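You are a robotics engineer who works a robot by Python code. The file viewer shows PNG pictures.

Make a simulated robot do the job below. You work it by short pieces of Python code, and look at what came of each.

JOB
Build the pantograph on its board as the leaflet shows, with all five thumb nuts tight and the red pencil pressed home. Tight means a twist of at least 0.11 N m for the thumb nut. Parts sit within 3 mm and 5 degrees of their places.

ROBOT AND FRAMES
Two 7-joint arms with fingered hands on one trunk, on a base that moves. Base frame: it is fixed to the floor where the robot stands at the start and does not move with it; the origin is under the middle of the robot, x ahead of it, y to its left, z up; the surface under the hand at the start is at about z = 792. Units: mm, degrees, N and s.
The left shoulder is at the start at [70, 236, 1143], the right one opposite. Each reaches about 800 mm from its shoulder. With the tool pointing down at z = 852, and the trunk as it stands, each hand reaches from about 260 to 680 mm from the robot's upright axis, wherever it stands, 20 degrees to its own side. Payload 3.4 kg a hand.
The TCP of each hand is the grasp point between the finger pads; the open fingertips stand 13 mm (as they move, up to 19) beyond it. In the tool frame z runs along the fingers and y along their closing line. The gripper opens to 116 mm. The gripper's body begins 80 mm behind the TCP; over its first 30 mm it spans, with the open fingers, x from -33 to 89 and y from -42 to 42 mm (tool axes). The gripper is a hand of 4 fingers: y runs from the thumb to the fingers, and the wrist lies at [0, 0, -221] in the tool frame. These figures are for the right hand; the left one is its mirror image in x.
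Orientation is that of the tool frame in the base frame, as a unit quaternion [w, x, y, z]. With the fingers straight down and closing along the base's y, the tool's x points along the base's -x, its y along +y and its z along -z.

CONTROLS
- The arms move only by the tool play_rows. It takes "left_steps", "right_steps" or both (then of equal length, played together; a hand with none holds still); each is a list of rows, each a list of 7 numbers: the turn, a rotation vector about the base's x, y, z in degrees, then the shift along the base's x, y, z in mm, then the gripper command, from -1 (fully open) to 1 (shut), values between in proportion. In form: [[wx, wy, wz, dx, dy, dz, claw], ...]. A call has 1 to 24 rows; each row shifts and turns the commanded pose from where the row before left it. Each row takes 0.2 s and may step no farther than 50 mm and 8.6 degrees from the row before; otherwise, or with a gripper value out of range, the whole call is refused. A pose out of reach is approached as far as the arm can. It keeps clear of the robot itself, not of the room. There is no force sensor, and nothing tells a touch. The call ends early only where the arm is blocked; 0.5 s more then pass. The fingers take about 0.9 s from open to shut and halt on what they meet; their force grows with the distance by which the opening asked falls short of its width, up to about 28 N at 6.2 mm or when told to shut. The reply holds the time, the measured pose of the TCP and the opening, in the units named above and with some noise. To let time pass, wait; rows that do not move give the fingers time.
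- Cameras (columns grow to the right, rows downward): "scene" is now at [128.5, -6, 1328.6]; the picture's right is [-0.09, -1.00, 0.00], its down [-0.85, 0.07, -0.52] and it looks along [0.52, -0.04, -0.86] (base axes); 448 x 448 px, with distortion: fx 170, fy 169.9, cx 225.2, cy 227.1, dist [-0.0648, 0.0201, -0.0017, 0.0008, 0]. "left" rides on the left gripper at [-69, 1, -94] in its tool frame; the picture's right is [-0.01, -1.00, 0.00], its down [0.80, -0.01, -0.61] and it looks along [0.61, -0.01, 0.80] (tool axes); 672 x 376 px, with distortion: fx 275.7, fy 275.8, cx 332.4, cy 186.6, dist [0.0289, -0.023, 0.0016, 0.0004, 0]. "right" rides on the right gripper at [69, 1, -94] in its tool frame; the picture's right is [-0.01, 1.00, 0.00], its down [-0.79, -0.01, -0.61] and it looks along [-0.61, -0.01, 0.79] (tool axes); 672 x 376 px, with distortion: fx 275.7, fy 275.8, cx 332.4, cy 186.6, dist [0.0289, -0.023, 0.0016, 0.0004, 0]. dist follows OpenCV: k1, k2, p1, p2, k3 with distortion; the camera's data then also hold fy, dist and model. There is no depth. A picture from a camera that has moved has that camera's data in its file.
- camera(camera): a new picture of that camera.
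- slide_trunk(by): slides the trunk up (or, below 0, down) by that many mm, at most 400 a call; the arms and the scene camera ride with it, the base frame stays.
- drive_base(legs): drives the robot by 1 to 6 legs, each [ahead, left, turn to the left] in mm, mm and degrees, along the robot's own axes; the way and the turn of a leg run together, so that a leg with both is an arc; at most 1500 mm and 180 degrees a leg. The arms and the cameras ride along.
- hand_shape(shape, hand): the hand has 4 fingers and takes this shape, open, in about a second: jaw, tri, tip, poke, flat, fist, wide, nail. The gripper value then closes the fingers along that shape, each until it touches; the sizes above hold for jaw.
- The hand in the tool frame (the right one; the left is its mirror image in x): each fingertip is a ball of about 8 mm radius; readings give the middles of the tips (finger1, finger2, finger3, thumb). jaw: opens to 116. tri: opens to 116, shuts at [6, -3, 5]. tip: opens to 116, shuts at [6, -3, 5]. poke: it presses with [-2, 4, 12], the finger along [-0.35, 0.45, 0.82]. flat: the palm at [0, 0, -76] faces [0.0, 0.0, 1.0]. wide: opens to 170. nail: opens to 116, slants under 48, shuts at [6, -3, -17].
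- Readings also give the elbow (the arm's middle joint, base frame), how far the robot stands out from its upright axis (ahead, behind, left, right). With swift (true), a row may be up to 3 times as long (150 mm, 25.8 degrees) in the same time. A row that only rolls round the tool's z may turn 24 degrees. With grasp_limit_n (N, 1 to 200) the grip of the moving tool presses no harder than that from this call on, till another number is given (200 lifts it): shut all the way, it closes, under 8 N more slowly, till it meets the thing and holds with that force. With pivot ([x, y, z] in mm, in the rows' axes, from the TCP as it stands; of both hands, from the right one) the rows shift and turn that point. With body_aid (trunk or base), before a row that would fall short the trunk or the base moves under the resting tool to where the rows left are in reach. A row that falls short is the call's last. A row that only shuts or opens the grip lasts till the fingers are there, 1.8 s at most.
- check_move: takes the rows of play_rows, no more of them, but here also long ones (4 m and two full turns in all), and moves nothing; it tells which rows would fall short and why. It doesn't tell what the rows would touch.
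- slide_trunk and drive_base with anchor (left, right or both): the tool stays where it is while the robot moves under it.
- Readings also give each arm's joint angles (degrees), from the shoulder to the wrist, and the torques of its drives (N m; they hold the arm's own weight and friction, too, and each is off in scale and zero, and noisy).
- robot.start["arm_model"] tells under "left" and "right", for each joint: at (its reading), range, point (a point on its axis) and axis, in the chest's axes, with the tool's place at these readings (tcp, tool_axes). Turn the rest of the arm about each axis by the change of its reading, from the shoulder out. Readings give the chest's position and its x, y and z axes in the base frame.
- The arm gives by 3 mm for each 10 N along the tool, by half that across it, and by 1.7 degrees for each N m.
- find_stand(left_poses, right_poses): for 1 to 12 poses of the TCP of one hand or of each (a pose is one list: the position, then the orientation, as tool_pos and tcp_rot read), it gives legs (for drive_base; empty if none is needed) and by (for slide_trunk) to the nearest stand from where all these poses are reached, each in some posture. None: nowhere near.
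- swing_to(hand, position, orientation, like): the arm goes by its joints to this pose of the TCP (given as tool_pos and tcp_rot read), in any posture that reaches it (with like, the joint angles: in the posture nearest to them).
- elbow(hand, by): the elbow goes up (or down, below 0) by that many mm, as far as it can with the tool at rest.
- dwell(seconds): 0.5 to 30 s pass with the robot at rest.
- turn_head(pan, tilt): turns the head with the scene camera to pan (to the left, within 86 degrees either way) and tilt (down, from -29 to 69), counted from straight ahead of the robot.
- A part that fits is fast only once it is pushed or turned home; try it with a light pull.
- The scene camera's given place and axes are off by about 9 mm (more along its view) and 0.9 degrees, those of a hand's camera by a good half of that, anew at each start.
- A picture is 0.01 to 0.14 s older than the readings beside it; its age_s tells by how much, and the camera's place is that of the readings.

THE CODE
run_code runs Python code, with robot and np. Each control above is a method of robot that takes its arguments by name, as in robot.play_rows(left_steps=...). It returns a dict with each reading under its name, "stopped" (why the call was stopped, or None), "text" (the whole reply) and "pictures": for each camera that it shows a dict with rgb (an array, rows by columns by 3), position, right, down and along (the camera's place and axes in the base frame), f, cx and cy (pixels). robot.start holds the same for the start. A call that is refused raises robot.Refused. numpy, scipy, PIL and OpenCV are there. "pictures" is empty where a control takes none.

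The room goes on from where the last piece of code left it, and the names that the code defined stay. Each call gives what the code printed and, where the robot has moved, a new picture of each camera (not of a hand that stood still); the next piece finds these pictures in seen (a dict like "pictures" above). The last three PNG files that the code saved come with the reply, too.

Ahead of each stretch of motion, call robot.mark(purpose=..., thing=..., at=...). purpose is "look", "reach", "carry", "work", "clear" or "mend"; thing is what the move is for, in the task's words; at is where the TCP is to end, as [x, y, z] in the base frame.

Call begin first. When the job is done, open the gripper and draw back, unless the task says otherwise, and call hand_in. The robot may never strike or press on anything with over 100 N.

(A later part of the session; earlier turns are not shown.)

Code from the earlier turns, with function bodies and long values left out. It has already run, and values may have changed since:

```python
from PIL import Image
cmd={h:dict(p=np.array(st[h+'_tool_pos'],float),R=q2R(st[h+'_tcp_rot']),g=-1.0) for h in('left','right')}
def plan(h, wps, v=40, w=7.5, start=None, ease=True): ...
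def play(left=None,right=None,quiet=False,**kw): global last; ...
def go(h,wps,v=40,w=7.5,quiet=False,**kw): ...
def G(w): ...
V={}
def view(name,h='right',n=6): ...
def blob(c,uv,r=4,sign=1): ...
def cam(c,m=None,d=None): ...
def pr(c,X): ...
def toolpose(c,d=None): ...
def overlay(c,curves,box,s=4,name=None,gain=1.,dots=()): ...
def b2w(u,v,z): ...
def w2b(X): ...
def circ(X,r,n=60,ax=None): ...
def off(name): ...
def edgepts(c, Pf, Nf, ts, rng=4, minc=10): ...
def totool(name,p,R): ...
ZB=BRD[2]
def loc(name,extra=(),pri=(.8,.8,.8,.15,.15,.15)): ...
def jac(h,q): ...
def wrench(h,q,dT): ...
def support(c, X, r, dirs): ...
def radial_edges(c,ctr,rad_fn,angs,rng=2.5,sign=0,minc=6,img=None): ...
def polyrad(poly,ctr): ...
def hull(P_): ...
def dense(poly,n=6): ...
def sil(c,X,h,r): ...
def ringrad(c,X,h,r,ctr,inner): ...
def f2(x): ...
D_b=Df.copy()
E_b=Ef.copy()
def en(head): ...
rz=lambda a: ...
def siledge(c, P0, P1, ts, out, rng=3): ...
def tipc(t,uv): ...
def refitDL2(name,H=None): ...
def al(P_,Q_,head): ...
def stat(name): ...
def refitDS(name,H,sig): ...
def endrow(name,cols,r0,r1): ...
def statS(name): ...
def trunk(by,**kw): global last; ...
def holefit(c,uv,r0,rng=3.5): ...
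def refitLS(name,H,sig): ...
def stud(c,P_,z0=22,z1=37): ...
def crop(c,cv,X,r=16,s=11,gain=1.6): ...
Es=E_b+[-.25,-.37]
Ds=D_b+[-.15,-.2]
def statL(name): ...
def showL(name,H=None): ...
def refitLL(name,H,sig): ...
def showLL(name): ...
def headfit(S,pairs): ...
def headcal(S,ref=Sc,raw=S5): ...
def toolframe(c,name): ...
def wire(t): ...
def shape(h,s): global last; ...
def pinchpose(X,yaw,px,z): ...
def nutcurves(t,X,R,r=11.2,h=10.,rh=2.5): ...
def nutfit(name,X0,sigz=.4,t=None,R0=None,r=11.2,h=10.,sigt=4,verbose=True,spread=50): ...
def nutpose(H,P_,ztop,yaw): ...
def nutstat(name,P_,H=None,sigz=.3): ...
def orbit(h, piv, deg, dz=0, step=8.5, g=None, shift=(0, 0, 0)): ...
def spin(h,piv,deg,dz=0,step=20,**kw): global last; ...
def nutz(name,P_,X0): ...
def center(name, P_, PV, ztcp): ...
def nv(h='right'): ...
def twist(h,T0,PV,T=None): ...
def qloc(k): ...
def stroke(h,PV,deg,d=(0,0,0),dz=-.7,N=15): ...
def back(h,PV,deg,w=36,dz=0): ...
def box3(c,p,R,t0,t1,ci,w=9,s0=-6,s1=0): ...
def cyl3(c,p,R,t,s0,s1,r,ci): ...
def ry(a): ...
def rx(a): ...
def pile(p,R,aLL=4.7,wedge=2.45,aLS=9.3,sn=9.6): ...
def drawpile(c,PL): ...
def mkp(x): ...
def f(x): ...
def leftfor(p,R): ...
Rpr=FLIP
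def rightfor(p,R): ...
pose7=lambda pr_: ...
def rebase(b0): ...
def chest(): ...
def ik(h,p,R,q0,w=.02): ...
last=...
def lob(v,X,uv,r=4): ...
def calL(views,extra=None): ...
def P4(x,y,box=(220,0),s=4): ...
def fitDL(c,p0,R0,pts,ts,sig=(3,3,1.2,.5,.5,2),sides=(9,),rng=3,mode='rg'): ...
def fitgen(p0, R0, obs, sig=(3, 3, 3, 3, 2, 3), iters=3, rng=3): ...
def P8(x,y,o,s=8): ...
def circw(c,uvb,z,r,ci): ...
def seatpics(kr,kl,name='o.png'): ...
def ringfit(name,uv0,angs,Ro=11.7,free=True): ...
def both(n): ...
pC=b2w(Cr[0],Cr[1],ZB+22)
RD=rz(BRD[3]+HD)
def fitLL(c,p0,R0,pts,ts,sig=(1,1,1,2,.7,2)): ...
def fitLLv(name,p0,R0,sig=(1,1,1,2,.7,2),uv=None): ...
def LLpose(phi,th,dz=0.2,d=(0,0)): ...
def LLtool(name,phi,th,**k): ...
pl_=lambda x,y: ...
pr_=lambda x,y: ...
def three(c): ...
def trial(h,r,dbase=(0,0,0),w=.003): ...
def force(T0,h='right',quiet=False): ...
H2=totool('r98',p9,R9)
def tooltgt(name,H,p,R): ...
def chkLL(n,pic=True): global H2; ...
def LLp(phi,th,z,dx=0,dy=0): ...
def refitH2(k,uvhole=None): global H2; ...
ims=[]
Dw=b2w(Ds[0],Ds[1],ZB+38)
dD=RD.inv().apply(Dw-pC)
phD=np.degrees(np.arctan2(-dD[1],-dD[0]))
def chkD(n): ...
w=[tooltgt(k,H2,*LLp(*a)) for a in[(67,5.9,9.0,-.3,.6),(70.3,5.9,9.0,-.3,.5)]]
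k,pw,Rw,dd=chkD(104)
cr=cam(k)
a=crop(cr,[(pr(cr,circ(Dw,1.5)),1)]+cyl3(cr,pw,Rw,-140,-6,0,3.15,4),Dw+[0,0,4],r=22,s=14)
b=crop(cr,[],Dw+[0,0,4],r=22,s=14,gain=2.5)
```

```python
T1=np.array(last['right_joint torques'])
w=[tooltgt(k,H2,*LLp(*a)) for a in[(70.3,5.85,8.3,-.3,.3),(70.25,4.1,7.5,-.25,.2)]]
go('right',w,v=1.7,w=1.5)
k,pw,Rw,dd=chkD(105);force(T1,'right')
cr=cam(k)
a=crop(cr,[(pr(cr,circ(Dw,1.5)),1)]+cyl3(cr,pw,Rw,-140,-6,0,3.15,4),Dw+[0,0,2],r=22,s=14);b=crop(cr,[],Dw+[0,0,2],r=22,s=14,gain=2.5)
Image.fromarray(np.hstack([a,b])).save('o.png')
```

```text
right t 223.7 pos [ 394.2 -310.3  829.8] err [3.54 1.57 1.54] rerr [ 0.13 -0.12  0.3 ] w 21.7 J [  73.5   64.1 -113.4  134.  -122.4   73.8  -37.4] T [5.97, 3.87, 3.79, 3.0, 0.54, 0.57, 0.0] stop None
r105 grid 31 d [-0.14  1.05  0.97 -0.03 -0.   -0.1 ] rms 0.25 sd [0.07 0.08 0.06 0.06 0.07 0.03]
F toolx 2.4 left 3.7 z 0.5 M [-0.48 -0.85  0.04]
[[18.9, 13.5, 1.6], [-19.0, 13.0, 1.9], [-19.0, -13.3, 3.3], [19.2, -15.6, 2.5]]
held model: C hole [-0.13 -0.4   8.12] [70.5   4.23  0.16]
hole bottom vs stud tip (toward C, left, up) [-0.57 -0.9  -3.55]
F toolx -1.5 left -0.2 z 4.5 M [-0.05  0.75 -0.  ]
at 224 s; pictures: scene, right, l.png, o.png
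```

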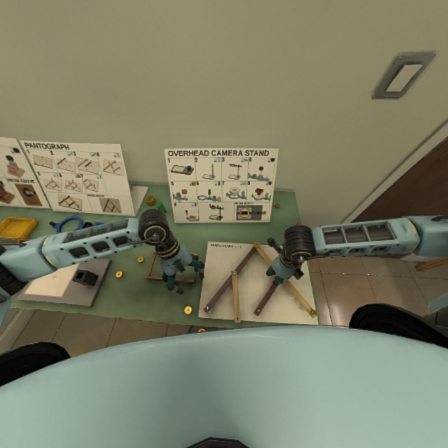

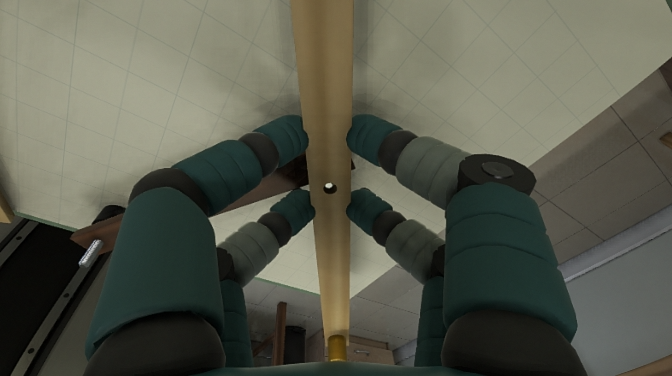

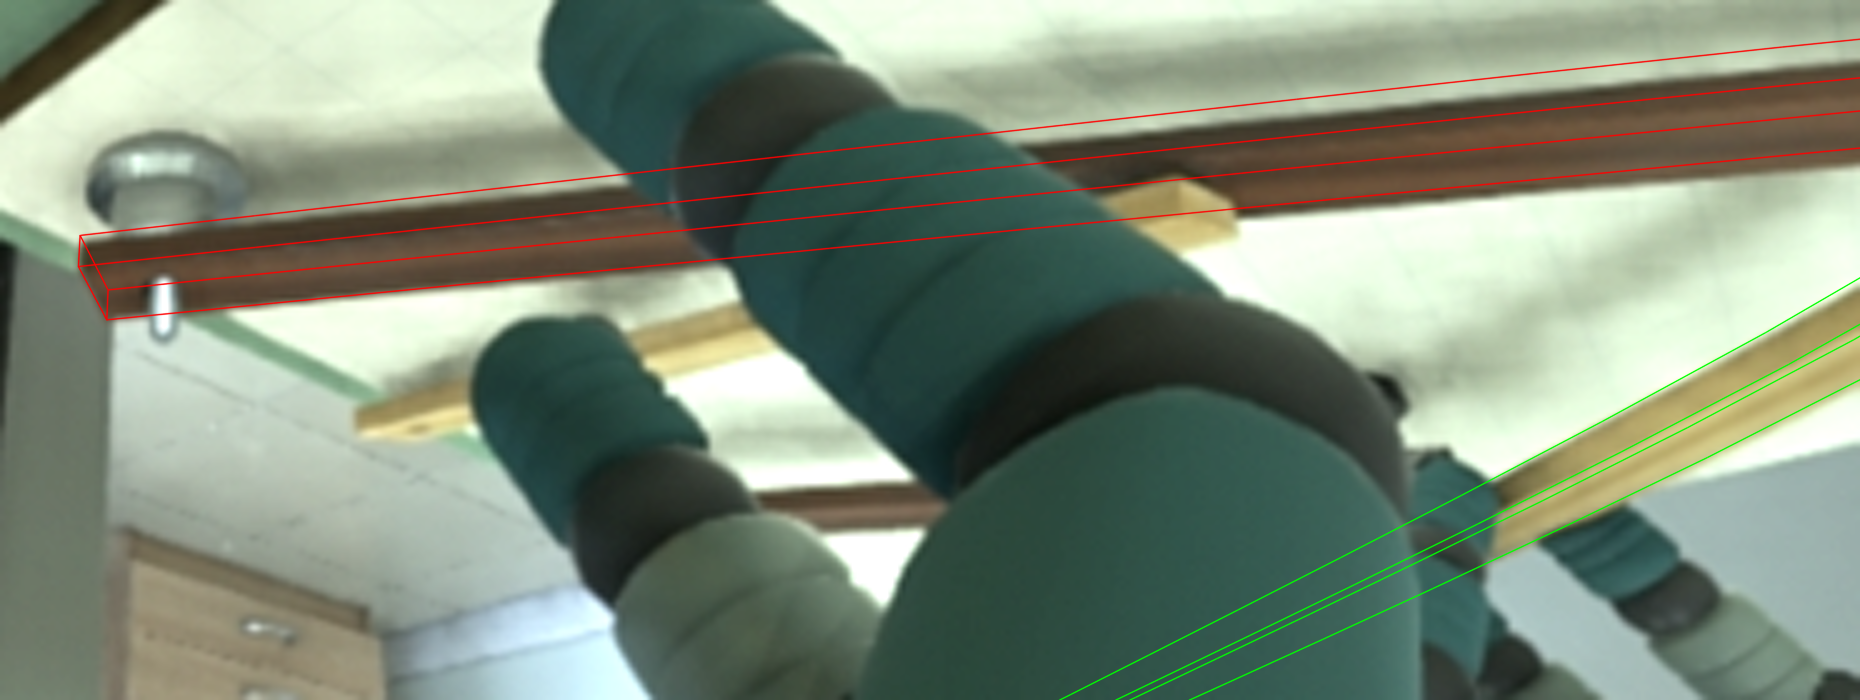

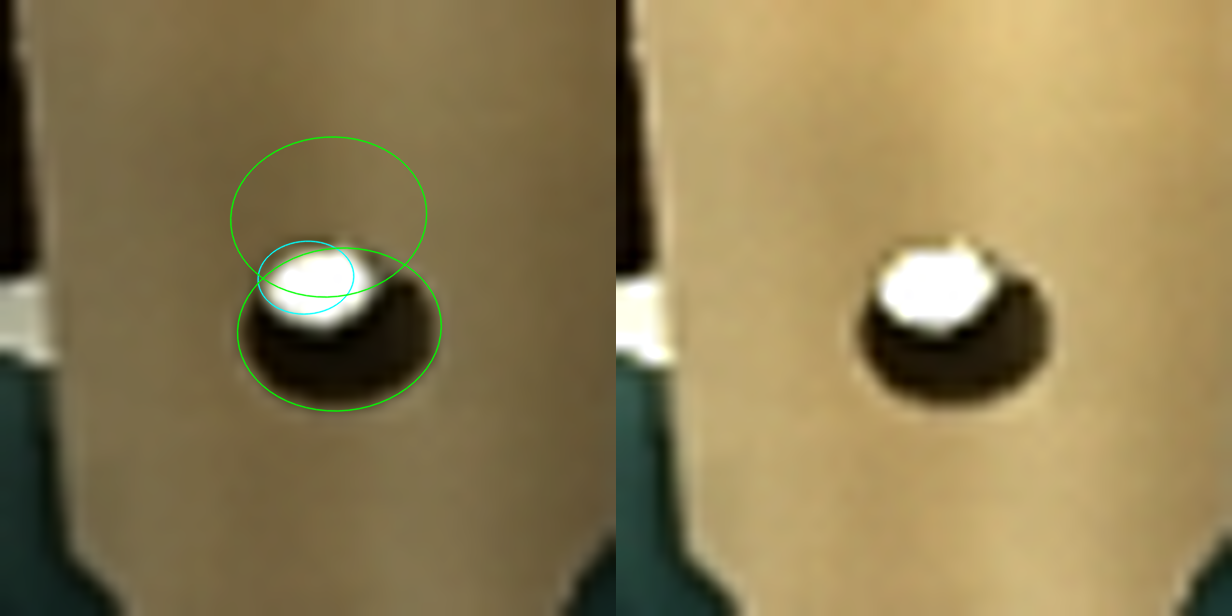

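```python
def DLh(kl,d=None):
    V[kl].pop('d',None);loc(kl);c=cam(kl);out=[]
    for y,z in((8.94,-6),(-8.94,0)):
        E=edgepts(c,lambda t:pC+RD.apply([t,y,z+1.5]),'lum',np.r_[np.arange(-268,-230,8.),np.arange(-125,-55,8.)],5,4);r=[]
        for t,q,nn in E:
            a=pr(c,pC+RD.apply([t,y,z]))[0];b=pr(c,pC+RD.apply([t,y,z+1]))[0];r.append((int(t),round(((q-a)@nn)/((b-a)@nn),1)))
        print('  ',[(a,float(b)) for a,b in r])
for kk in['l90','l102','l104','l105']: DLh(kk)
```

```text
l90 grid 21 d [ 0.18  1.06 -0.14 -0.   -0.07 -0.1 ] rms 0.27 sd [0.25 0.23 0.28 0.1  0.11 0.07]
   [(-268, 0.8), (-260, 0.8), (-252, 0.7), (-244, 0.7), (-236, 0.8), (-125, 0.4), (-117, 0.4), (-109, 0.3), (-101, 0.3), (-93, 0.4), (-85, 0.2), (-77, 0.3), (-69, 0.2), (-61, 0.2)]
   [(-268, 0.0), (-260, -0.2), (-252, -0.4), (-244, -0.8), (-236, 4.9), (-125, 1.8), (-117, -0.7), (-109, -0.8), (-93, 5.1), (-85, 4.4), (-77, 3.7), (-69, 2.9), (-61, 2.3)]
l102 grid 20 d [ 0.11  0.58  0.19  0.03 -0.01 -0.04] rms 0.27 sd [0.24 0.24 0.29 0.11 0.11 0.07]
   [(-268, 2.1), (-260, 2.0), (-252, 2.0), (-244, 2.0), (-236, 2.0), (-125, 2.1), (-117, 2.2), (-109, 2.2), (-101, 2.1), (-93, 2.1), (-85, 2.3), (-77, 2.1), (-69, 2.2), (-61, 2.2)]
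   [(-268, 1.5), (-260, 1.8), (-252, 1.8), (-244, 1.7), (-236, 1.7), (-117, 2.0), (-109, 1.9), (-101, 2.0), (-93, 2.0), (-85, 2.1), (-77, 2.0), (-69, 2.2), (-61, 2.3)]
l104 grid 21 d [ 0.07  0.47  0.13  0.03 -0.01 -0.04] rms 0.27 sd [0.24 0.22 0.28 0.1  0.11 0.07]
   [(-268, 1.1), (-260, 1.0), (-252, 1.0), (-244, 1.0), (-236, 1.1), (-125, 1.8), (-117, 1.9), (-109, 2.0), (-101, 1.9), (-93, 2.0), (-85, 2.2), (-77, 2.1), (-69, 2.2), (-61, 2.2)]
   [(-268, 0.7), (-260, 0.8), (-252, 0.8), (-244, 0.7), (-236, 0.8), (-117, 1.5), (-109, 1.7), (-101, 1.7), (-93, 1.8), (-85, 1.9), (-77, 1.9), (-69, 2.1), (-61, 2.1)]
l105 grid 21 d [ 0.1   0.53  0.16  0.02  0.   -0.06] rms 0.27 sd [0.24 0.22 0.28 0.1  0.11 0.07]
   [(-268, 0.9), (-260, 1.0), (-252, 1.0), (-244, 1.1), (-236, 1.2), (-125, 2.1), (-117, 2.3), (-109, 2.4), (-101, 2.3), (-93, 2.4), (-85, 2.6), (-77, 2.5), (-69, 2.7), (-61, 2.7)]
   [(-268, 0.2), (-260, 0.2), (-252, 0.2), (-244, 0.3), (-236, 0.4), (-125, 5.6), (-117, 1.5), (-109, 1.6), (-101, 1.7), (-93, 1.9), (-85, 1.8), (-77, 1.9), (-69, 2.0), (-61, 2.1)]
at 224 s; pictures: none, as the robot has not moved
```

```python
w=[tooltgt(k,H2,*LLp(*a)) for a in[(70.3,3.6,6.6,-.15,-.1),(70.25,2.55,5.7,-.1,-.1)]]
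go('right',w,v=1.7,w=1.5)
k,pw,Rw,dd=chkD(106);force(T1,'right');DLh('l106')
cr=cam(k)
a=crop(cr,[(pr(cr,circ(Dw,1.5)),1)]+cyl3(cr,pw,Rw,-140,-6,0,3.15,4),Dw+[0,0,-3],r=40,s=10)
Image.fromarray(a).save('o.png')
```

```text
right t 224.9 pos [ 392.5 -309.9  826.3] err [2.06 1.35 4.4 ] rerr [0.42 0.11 0.22] w 21.4 J [  74.4   64.6 -115.8  134.7 -124.8   71.8  -35.9] T [5.15, 1.41, 2.69, 2.51, 0.69, -0.02, -0.03] stop None
r106 grid 32 d [ 0.51  1.27 -0.05 -0.09 -0.06 -0.05] rms 0.25 sd [0.06 0.08 0.06 0.06 0.06 0.02]
F toolx -4.1 left -3.0 z 9.6 M [ 0.98 -1.59  0.02]
[[18.9, 13.5, 1.6], [-19.3, 14.0, 1.8], [-19.0, -13.3, 3.3], [19.2, -15.6, 2.5]]
held model: C hole [-0.43 -0.83  7.4 ] [70.14  2.59  0.22]
hole bottom vs stud tip (toward C, left, up) [-1.15  0.12 -8.27]
F toolx -7.8 left -7.0 z 13.8 M [1.4  0.05 0.  ]
l106 grid 21 d [ 0.03  0.55  0.13  0.02  0.   -0.08] rms 0.28 sd [0.24 0.23 0.28 0.1  0.11 0.07]
   [(-268, 1.0), (-260, 1.0), (-252, 1.0), (-244, 1.0), (-236, 1.1), (-125, 1.8), (-117, 1.9), (-109, 1.9), (-101, 1.9), (-93, 2.0), (-85, 2.1), (-77, 2.1), (-69, 2.2), (-61, 2.1)]
   [(-268, -0.1), (-260, -0.0), (-252, -0.1), (-244, -0.0), (-236, 0.1), (-125, 4.8), (-117, 0.8), (-109, 0.9), (-101, 1.0), (-93, 1.1), (-85, 1.0), (-77, 1.2), (-69, 1.2), (-61, 1.2)]
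at 225 s; pictures: scene, right, l.png, o.png
```

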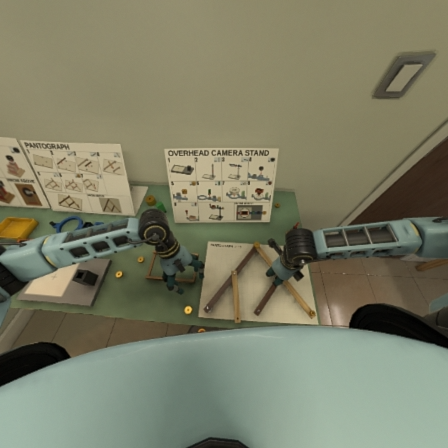

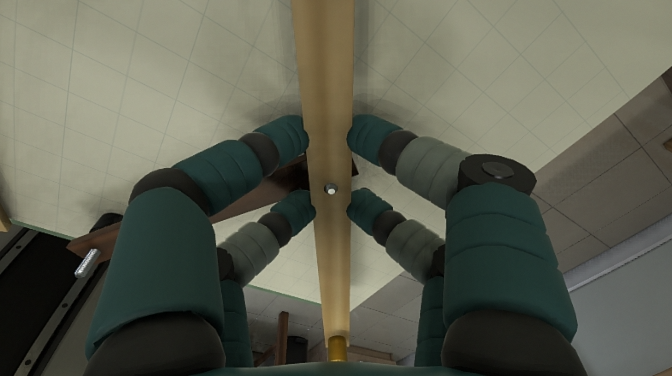

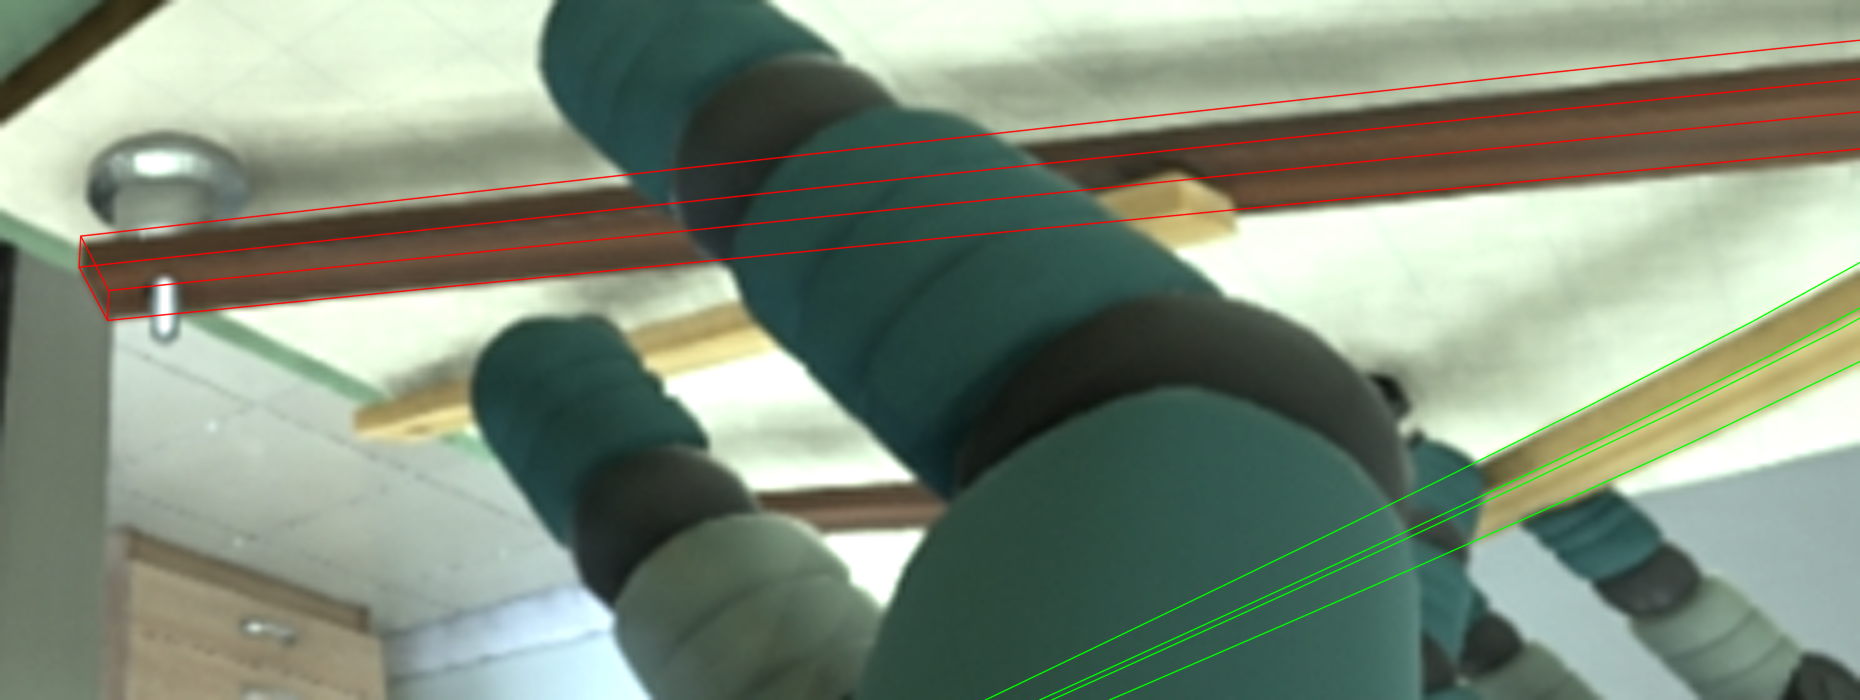

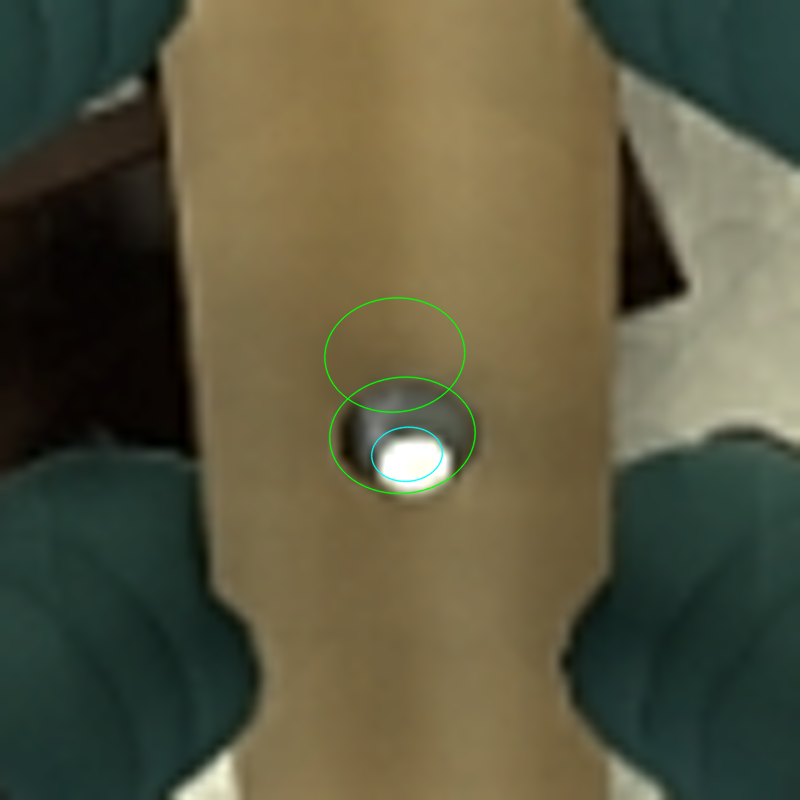

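```python
go('right',[(cmd['right']['p']+[0,0,1.9]+(RD*rz(70)).apply([.5,0,0]),None,None)],v=1)
force(T1,'right')
play(right=[[0,0,0,0,0,0,G(12)],[0,0,0,0,0,0,G(18)],[0,0,0,0,0,0,G(24)],[0,0,0,0,0,0,G(30)]])
view('r107','right',6);loc('r107');view('l107','left',4);DLh('l107')
cr=cam('r107');cl=cam('l107');pS,RS=LLp(phD,0,6)
cv=box3(cr,pS,RS,-292,-70,4)+cyl3(cr,pS,RS,-140,0,0,3.15,4)+cyl3(cr,pS,RS,-280,0,15,7,2)+[(pr(cr,circ(Dw,1.5)),1)]
overlay(cr,cv,(0,0,460,376),3,'o.png',gain=1.5)
overlay(cl,box3(cl,pC,RD,-292,-30,0)+box3(cl,pS,RS,-292,-30,4),(300,130,672,270),5,'l.png',gain=1.5);
```

```text
right t 225.4 pos [ 392.6 -310.   826.4] err [1.7  1.04 2.6 ] rerr [0.17 0.17 0.11] w 21.4 J [  74.5   64.5 -115.8  134.7 -124.7   71.8  -35.9] T [6.39, 2.6, 4.16, 2.83, 0.28, 0.24, 0.03] stop None
F toolx -5.5 left -3.7 z 7.2 M [0.76 0.63 0.03]
right t 226.8 pos [ 392.2 -310.1  826.2] err [1.3  0.94 2.4 ] rerr [0.18 0.18 0.33] w 27.9 J [  74.5   64.4 -115.9  134.6 -124.7   72.   -36. ] T [6.99, 2.38, 4.75, 2.8, 0.08, -0.04, 0.03] stop None
r107 grid 33 d [ 0.75  1.34 -0.42  0.01 -0.04 -0.02] rms 0.24 sd [0.06 0.08 0.06 0.05 0.05 0.02]
l107 grid 21 d [ 0.01  0.5   0.18  0.03  0.   -0.07] rms 0.27 sd [0.24 0.22 0.28 0.1  0.11 0.07]
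   [(-268, 1.0), (-260, 0.9), (-252, 0.7), (-244, 0.7), (-236, 0.8), (-125, 0.7), (-117, 0.7), (-109, 0.6), (-101, 0.7), (-93, 0.7), (-85, 0.6), (-77, 0.7), (-69, 0.6), (-61, 0.7)]
   [(-268, -0.2), (-260, -0.2), (-252, -0.3), (-244, -0.3), (-236, -0.2), (-125, 3.7), (-117, -0.2), (-109, -0.1), (-101, -0.3), (-93, -0.2), (-85, -0.2), (-77, -0.1), (-69, -0.3), (-61, -0.2)]
at 227 s; pictures: scene, right, o.png, l.png
```

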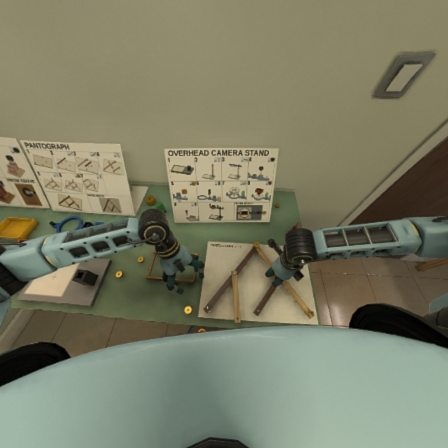

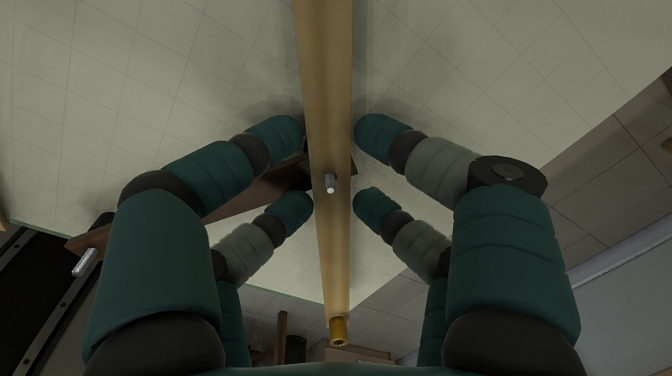

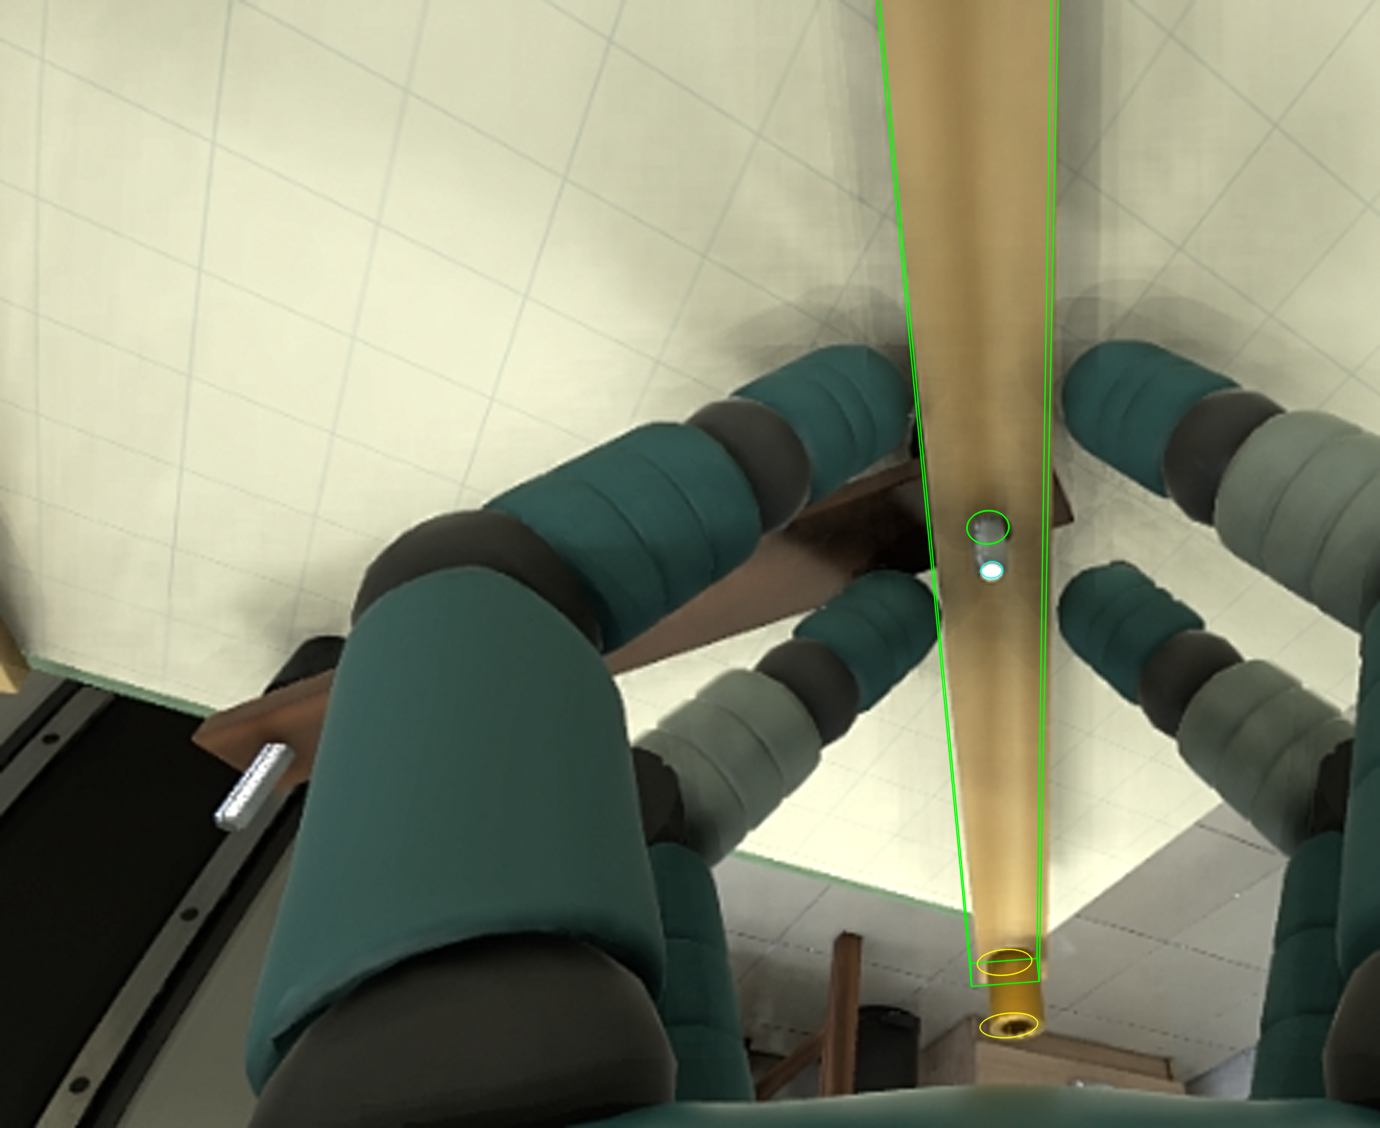

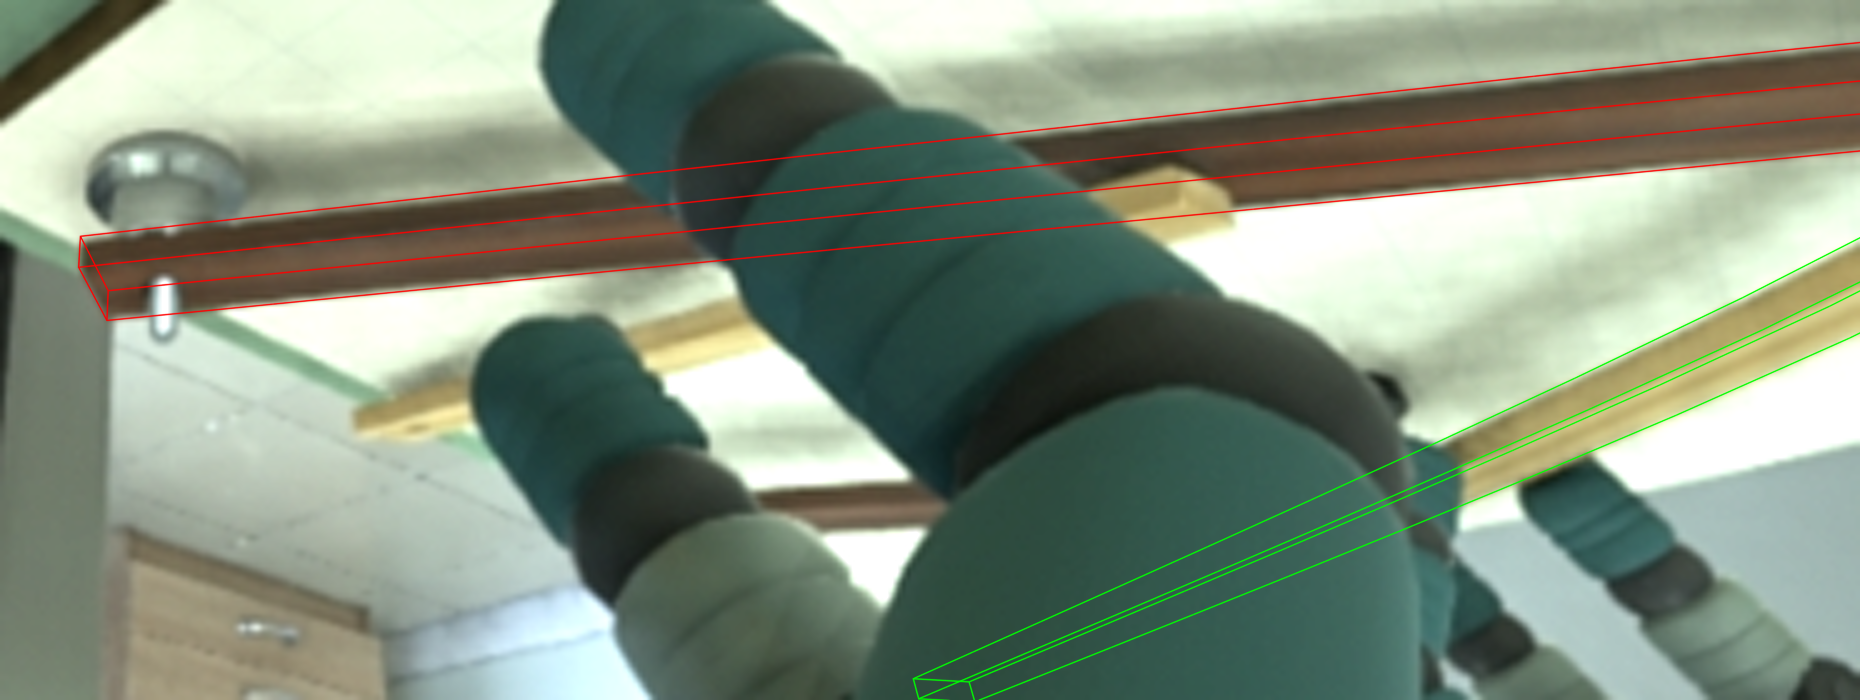

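```python
pB=pC+RD.apply([-140,0,0])
cl=cam('l107');c3=cam('r103');c2=cam('r102')
p8,R8=fitgen(pB+[0,0,7],RD*rz(40)*ry(-7)*rx(8),[(cl,[([-152,8.94,-6],P8(353,408,(300,130),5),1),([-152,8.94,0],P8(356,432,(300,130),5),1),([12,-8.94,0],P8(1236,226,(300,130),5),1.5),([12,8.94,-6],P8(1178,166,(300,130),5),1.5)],[]),
  (c3,[([-140,0,0],np.array([53.5,227.5]),1.5)],[])],sig=(.7,.7,1.5,5,5,8))
print('LS',RD.inv().apply(p8-pB),(RD.inv()*R8).as_euler('ZYX',degrees=True),'end',w2b(p8+R8.apply([-140,-9,-6]))-[0,0,ZB])
eu=(RD.inv()*R8).as_euler('ZYX',degrees=True)
Rg=RD*rz(eu[0])*ry(eu[1])*rx(eu[2]*.5);pg=p8+R8.apply([-85,0,0.2]);print(pg,[(pg+Rg.apply([x,y,-4.3]))[2]-8.5-ZB for x in(19,-19) for y in(21,-21)])
o,oR=off('r107');p=cmd['right']['p']
rr=plan('right',[(p+[0,0,12],None,G(32),8),(p+[-4,14,34],None,G(30),16),(pg+o+Rg.apply([0,0,46]),oR*Rg*Rpr,G(28),24)],w=6)
print(len(rr),robot.check_move(right_steps=rr)['text'])
q=np.array(last['right_joint angles'])
for p_,R_ in[(pg,Rg*Rpr)]+[(pB+(RD*rz(a)*ry(b)).apply([-85,0,8]),RD*rz(a)*ry(b)*Rpr) for a,b in[(50,5),(70,6),(70,0)]]:
    q,er=ik('right',p_,R_,q,w=.003);print(q.round(0),round(er,1),(p_+R_.apply([0,0,-221])).round(0))
print(last['left_elbow'],cmd['left']['p']+cmd['left']['R'].apply([0,0,-221]))
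```

```text
pt [-152, 8.94, -6] [-0.21 -0.17]
 pt [-152, 8.94, 0] [-0.4   0.24]
 pt [12, -8.94, 0] [ 1.57 -0.13]
 pt [12, 8.94, -6] [-0.13 -1.15]
 pt [-140, 0, 0] [0.4  0.11]
x [-0.28  0.    1.19  1.99 -1.66  2.54] sd [0.49 0.67 0.87 3.76 0.4  0.39]
LS [-0.2  -0.19  8.19] [42.28 -9.03  9.67] end [   1.13 -135.29    0.87]
[ 331.16 -148.16  808.11] [np.float64(9.035611140016726), np.float64(5.537863395997647), np.float64(3.0694967311839036), np.float64(-0.4282510128350623)]
11 every row is in reach
right fingertips at the last pose, as now bent (base frame): [[343.0, -169.0, 853.0], [306.0, -169.0, 846.0], [307.0, -134.0, 850.0], [344.0, -133.0, 855.0]]
[  50.   35. -108.  133. -152.   85.   19.] 0.0 [ 296. -165. 1026.]
[  54.   35. -100.  130. -127.   87.    3.] 0.0 [ 351. -158. 1049.]
[  59.   39. -103.  131. -124.   85.  -18.] 0.0 [ 361. -178. 1050.]
[  58.   41. -106.  134. -134.   83.  -16.] 0.0 [ 339. -188. 1042.]
[360.3, 324.6, 1111.1] [ 468.1    42.04 1072.91]
at 227 s; pictures: scene
```

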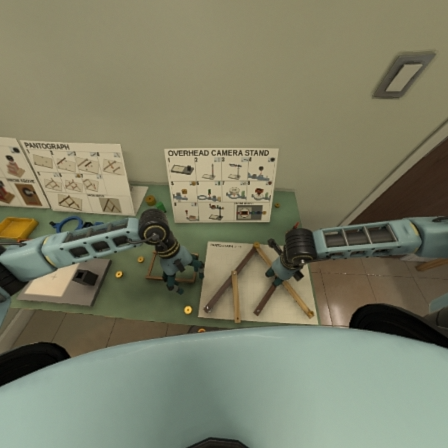

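```python
Rg=RD*rz(eu[0])*ry(eu[1])*rx(4);pg=p8+R8.apply([-74,0,0.2])
robot.mark(purpose="mend",thing="light short bar",at=[float(x) for x in pg])
rr=plan('right',[(p+[0,0,12],None,G(32),8),(p+[-4,14,32],None,G(30),16),(pg+o+Rg.apply([0,0,40]),oR*Rg*Rpr,G(28),24)],w=6)
play(right=rr)
view('r108','right',6);loc('r108');cr=cam('r108');view('l108','left',4);loc('l108');cl=cam('l108')
tp,tR=toolpose(V['r108']);print(Rg.inv().apply(tp-pg),(Rg.inv()*tR*Rpr.inv()).as_rotvec(degrees=True))
overlay(cr,box3(cr,p8,R8,-152,12,1)+cyl3(cr,p8,R8,-140,0,0,3.15,1)+[(pr(cr,circ(b2w(Es[0],Es[1],ZB+38),1.5)),2)],(200,0,520,330),4,'o.png',gain=1.5);
```

```text
right t 229.6 pos [ 335.3 -152.3  849.8] err [1.18 0.96 2.62] rerr [-0.29  0.22  0.42] w 29.9 J [  60.6   33.4 -109.1  140.2 -142.5   88.8   24.1] T [6.87, 1.23, 5.32, 4.1, -0.15, -0.02, 0.04] stop None
r108 grid 24 d [ 0.87  0.87  0.67  0.01  0.01 -0.03] rms 0.21 sd [0.13 0.13 0.12 0.07 0.11 0.02]
l108 grid 21 d [ 0.01  0.7   0.22  0.01 -0.01 -0.07] rms 0.28 sd [0.24 0.23 0.28 0.1  0.11 0.07]
[ 0.8  -0.26 40.9 ] [-0.44 -0.07  0.18]
at 230 s; pictures: scene, right, o.png
```

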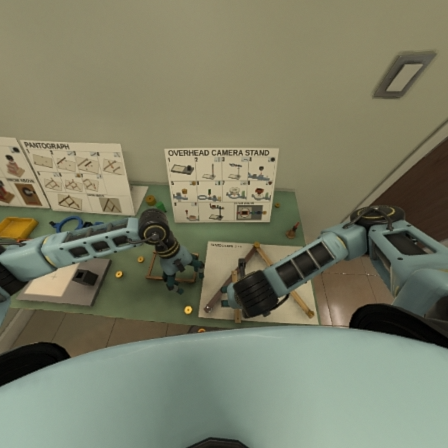

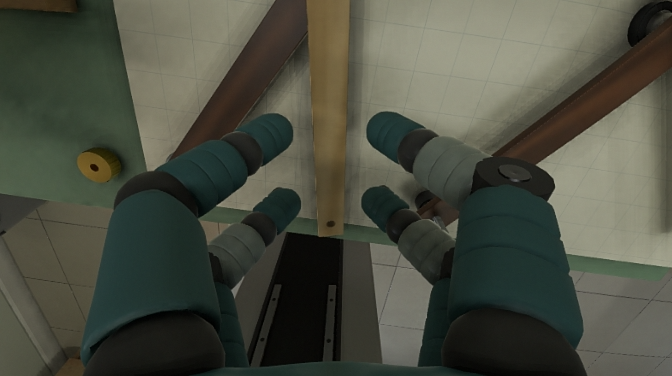

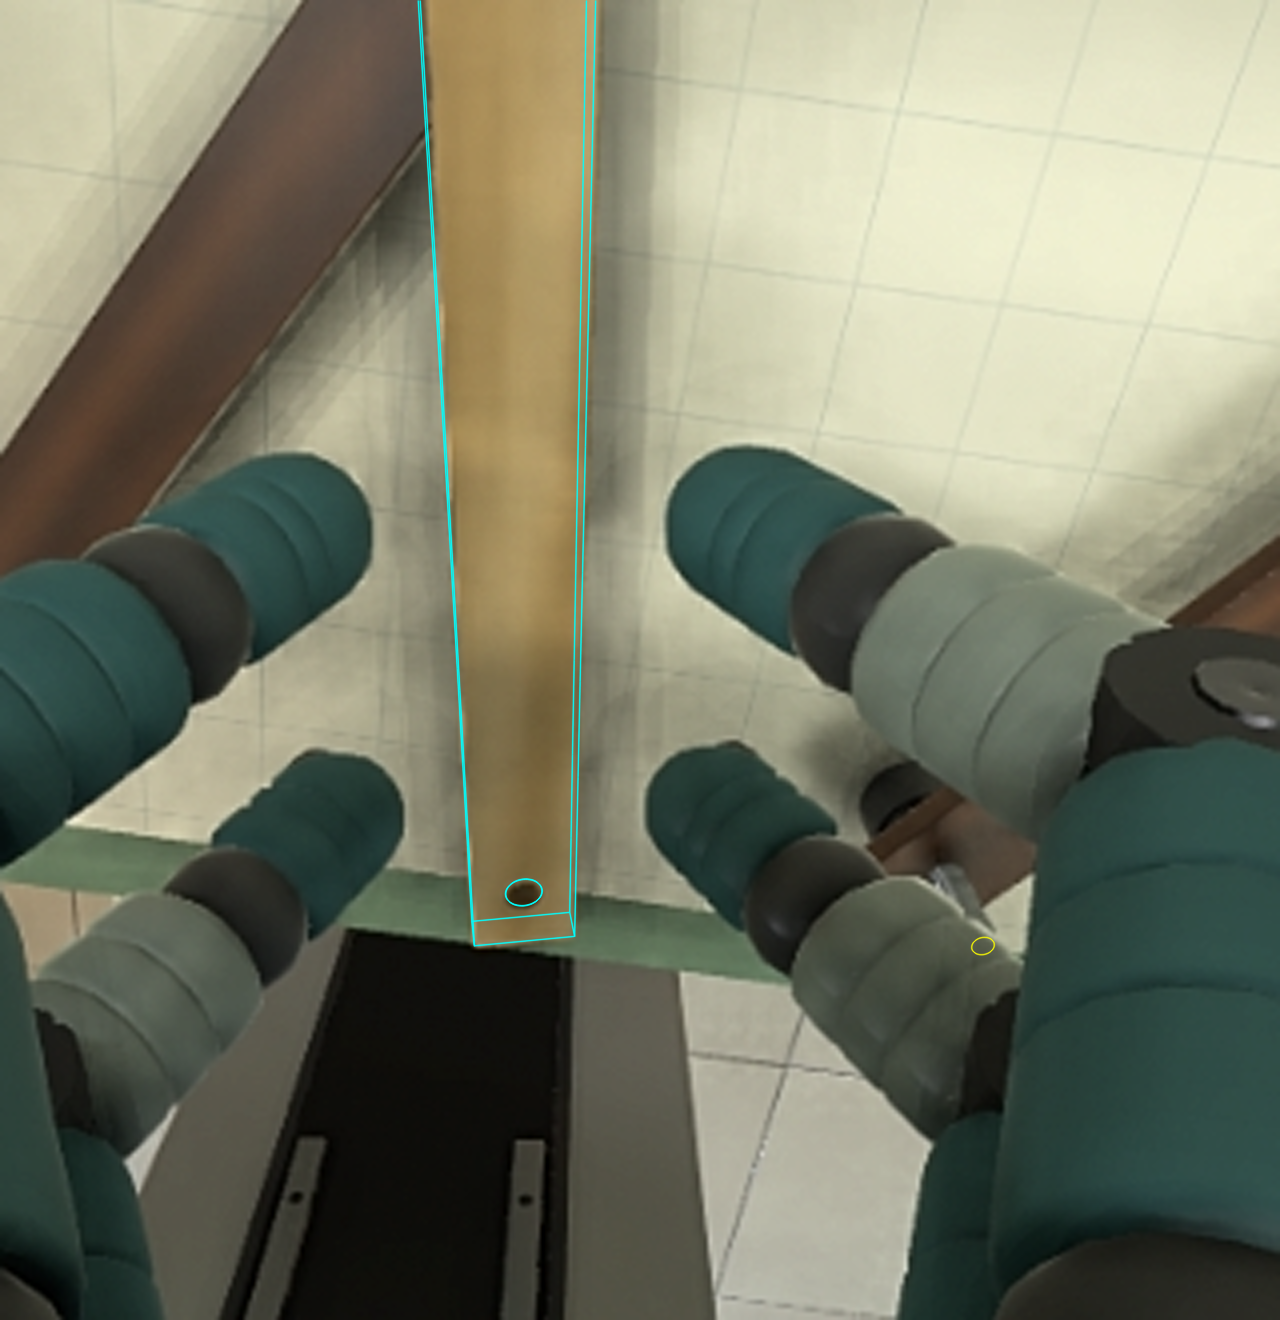

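```python
hE=blob(cr,P8(523,892,(200,0),4),5)
p8,R8=fitgen(p8,R8,[(cr,[([-140,0,0],hE,.25)],[(8.94,0,np.arange(-148,-16,5.),.6),(-8.94,0,np.arange(-148,-16,5.),.8)]),
 (cl,[([-152,8.94,-6],P8(353,408,(300,130),5),1),([-152,8.94,0],P8(356,432,(300,130),5),1),([12,8.94,-6],P8(1178,166,(300,130),5),1.5)],[])],sig=(.5,.7,1,3,1,1))
print('LS',RD.inv().apply(p8-pB),(RD.inv()*R8).as_euler('ZYX',degrees=True))
eu=(RD.inv()*R8).as_euler('ZYX',degrees=True)
Rg=RD*rz(eu[0])*ry(eu[1])*rx(4);pg=p8+R8.apply([-74,0,0.2]);print(pg,[round((pg+Rg.apply([x,y,-4.3]))[2]-8.7-ZB,1) for x in(19,-19) for y in(21,-21)])
o,oR=off('r108')
go('right',[(pg+o+Rg.apply([0,-.5,14]),oR*Rg*Rpr,G(27),14),(pg+o+Rg.apply([0,-.5,2.5]),None,None,4)])
view('r109','right',6);loc('r109');tp,tR=toolpose(V['r109']);print(Rg.inv().apply(tp-pg),(Rg.inv()*tR*Rpr.inv()).as_rotvec(degrees=True))
cr=cam('r109');overlay(cr,box3(cr,p8,R8,-152,-5,1)+cyl3(cr,p8,R8,-140,0,0,3.15,1),(220,0,440,360),3,'o.png',gain=1.5);T0=np.array(last['right_joint torques'])
```

```text
pt [-140, 0, 0] [-0.   -0.06]
 pt [-152, 8.94, -6] [-0.05  0.49]
 pt [-152, 8.94, 0] [-0.23  0.89]
 pt [12, 8.94, -6] [ 0.22 -0.7 ]
 edge [-148.      8.94    0.  ] 27 -0.04 0.6
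 edge [-148.     -8.94    0.  ] 27 -0.04 0.51
x [-0.26 -0.52 -0.17 -0.28  0.23 -0.31] sd [0.42 0.13 0.67 2.24 0.32 0.08]
LS [-0.02 -0.75  8.02] [42.01 -8.75  9.44]
[ 341.71 -148.78  810.02] [np.float64(10.4), np.float64(7.5), np.float64(4.6), np.float64(1.7)]
right t 231.2 pos [ 341.3 -151.1  812. ] err [2.15 0.11 2.6 ] rerr [-0.3  -0.12  0.59] w 27.0 J [  57.7   33.4 -112.2  134.  -147.6   83.1   22.7] T [7.26, 1.49, 5.16, 4.14, -0.33, 0.09, 0.06] stop None
r109 grid 16 d [ 0.35  0.63 -0.52  0.1   0.06 -0.14] rms 0.26 sd [0.06 0.1  0.08 0.07 0.1  0.03]
[-0.34 -1.51  1.48] [ 0.15 -0.18 -0.  ]
at 231 s; pictures: scene, right, o.png
```

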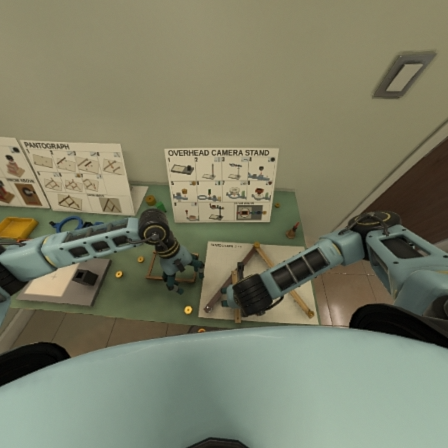

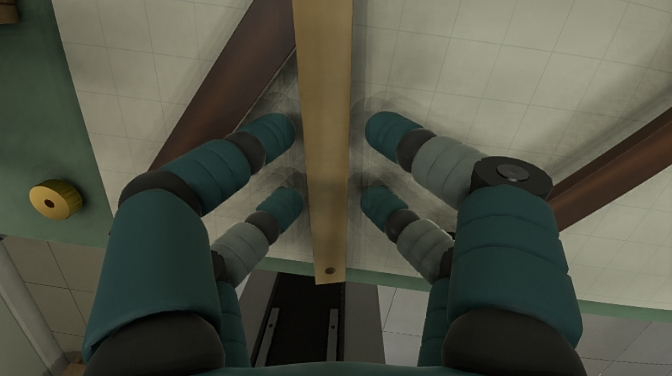

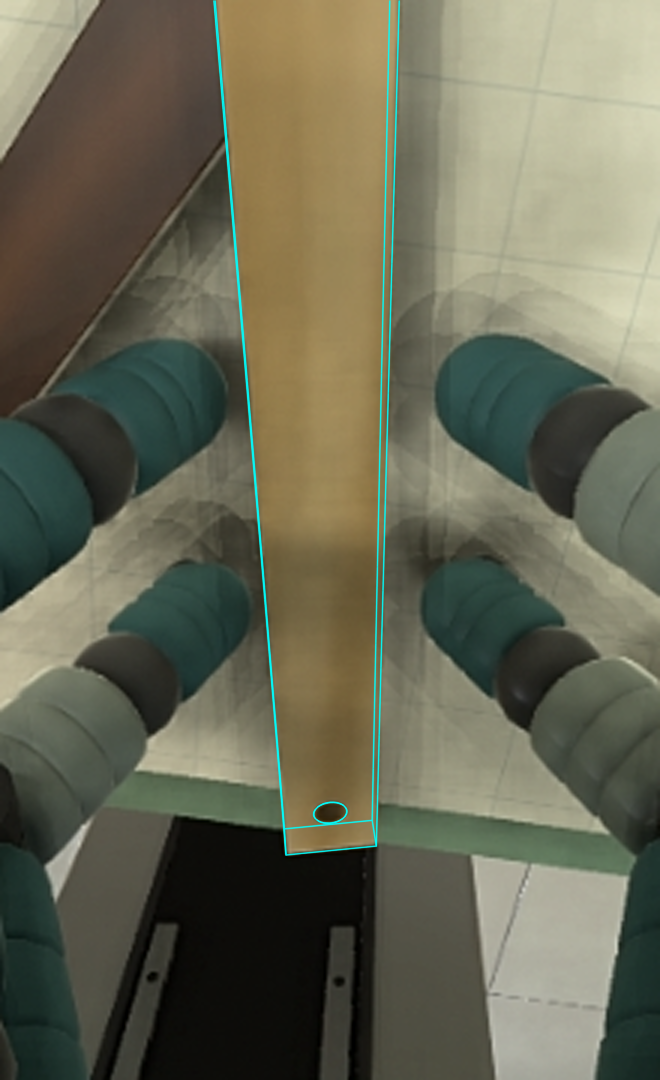

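```python
p=cmd['right']['p']
go('right',[(p+Rg.apply([0,1.2,-1.4]),None,None)],v=1.5)
view('r110','right',4);loc('r110');tp,tR=toolpose(V['r110']);print(Rg.inv().apply(tp-pg));force(T0,'right')
play(right=[[0,0,0,0,0,0,G(22)],[0,0,0,0,0,0,1.0]],grasp_limit_n=22)
view('r111','right',6);loc('r111');force(T0,'right');print(last['right_fingertips'])
cr=cam('r111')
def fitLS(k,p0,R0,sig=(.4,1.5,1,2,1,1.5)):
    cr=cam(k);hE=blob(cr,pr(cr,p0+R0.apply([-140,0,0]))[0],6);ts=np.r_[np.arange(-148,-112,4.),np.arange(-80,-68,3.),np.arange(-42,-14,3.)]
    p,R=fitgen(p0,R0,[(cr,[([-140,0,0],hE,.25)],[(8.94,0,ts,.6),(-8.94,0,ts,.6)])],sig=sig)
    print('LS',RD.inv().apply(p-pB),(RD.inv()*R).as_euler('ZYX',degrees=True));return p,R
p10,R10=fitLS('r111',p8,R8*rx(-2))
H3=totool('r111',p10,R10);print(H3[0],(H3[1]*Rpr).as_rotvec(degrees=True),'top under TCP',H3[0]+H3[1].apply([-74,0,0]))
overlay(cr,box3(cr,p10,R10,-152,-5,1)+cyl3(cr,p10,R10,-140,0,0,3.15,1),(220,0,440,330),4,'o.png',gain=1.5);
```

```text
right t 231.9 pos [ 341.3 -150.1  810.9] err [ 1.89 -0.17  2.8 ] rerr [-0.5   0.01  0.35] w 27.0 J [  57.6   33.1 -112.1  133.6 -147.3   83.1   22.8] T [7.51, 0.32, 5.06, 2.89, -0.55, -0.23, 0.08] stop None
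r110 grid 16 d [ 0.29  0.63  0.22  0.17  0.03 -0.13] rms 0.27 sd [0.06 0.1  0.08 0.07 0.1  0.03]
[-0.53 -0.68  0.66]
F toolx -0.9 left -6.4 z 5.0 M [0.94 0.01 0.17]
right t 233.1 pos [ 341.2 -149.1  810.3] err [1.79 0.83 2.2 ] rerr [-0.27 -0.22  0.25] w 20.2 J [  57.5   33.1 -112.1  133.5 -147.5   83.    22.8] T [7.34, 0.98, 4.92, 4.32, -0.2, -0.06, 0.02] stop None
r111 grid 17 d [ 0.24  0.25 -0.08  0.1   0.12 -0.06] rms 0.29 sd [0.06 0.09 0.08 0.07 0.1  0.03]
F toolx 0.4 left -1.2 z 0.2 M [ 0.17 -0.08 -0.02]
[[19.1, 13.1, 3.3], [-18.7, 14.6, 2.7], [-19.1, -14.8, 2.3], [18.9, -15.0, 3.1]]
 pt [-140, 0, 0] [0.19 0.01]
 edge [-148.      8.94    0.  ] 21 -0.01 0.25
 edge [-148.     -8.94    0.  ] 23 -0.05 0.22
x [ 0.06  1.02  0.01 -0.32  0.11  0.8 ] sd [0.39 0.08 0.5  1.99 0.24 0.05]
LS [-0.7   0.02  8.03] [42.83 -8.74  6.99]
[74.02 -1.49  0.29] [ 3.01 -0.26 -0.99] top under TCP [ 0.03 -0.21 -0.01]
at 233 s; pictures: scene, right, o.png
```

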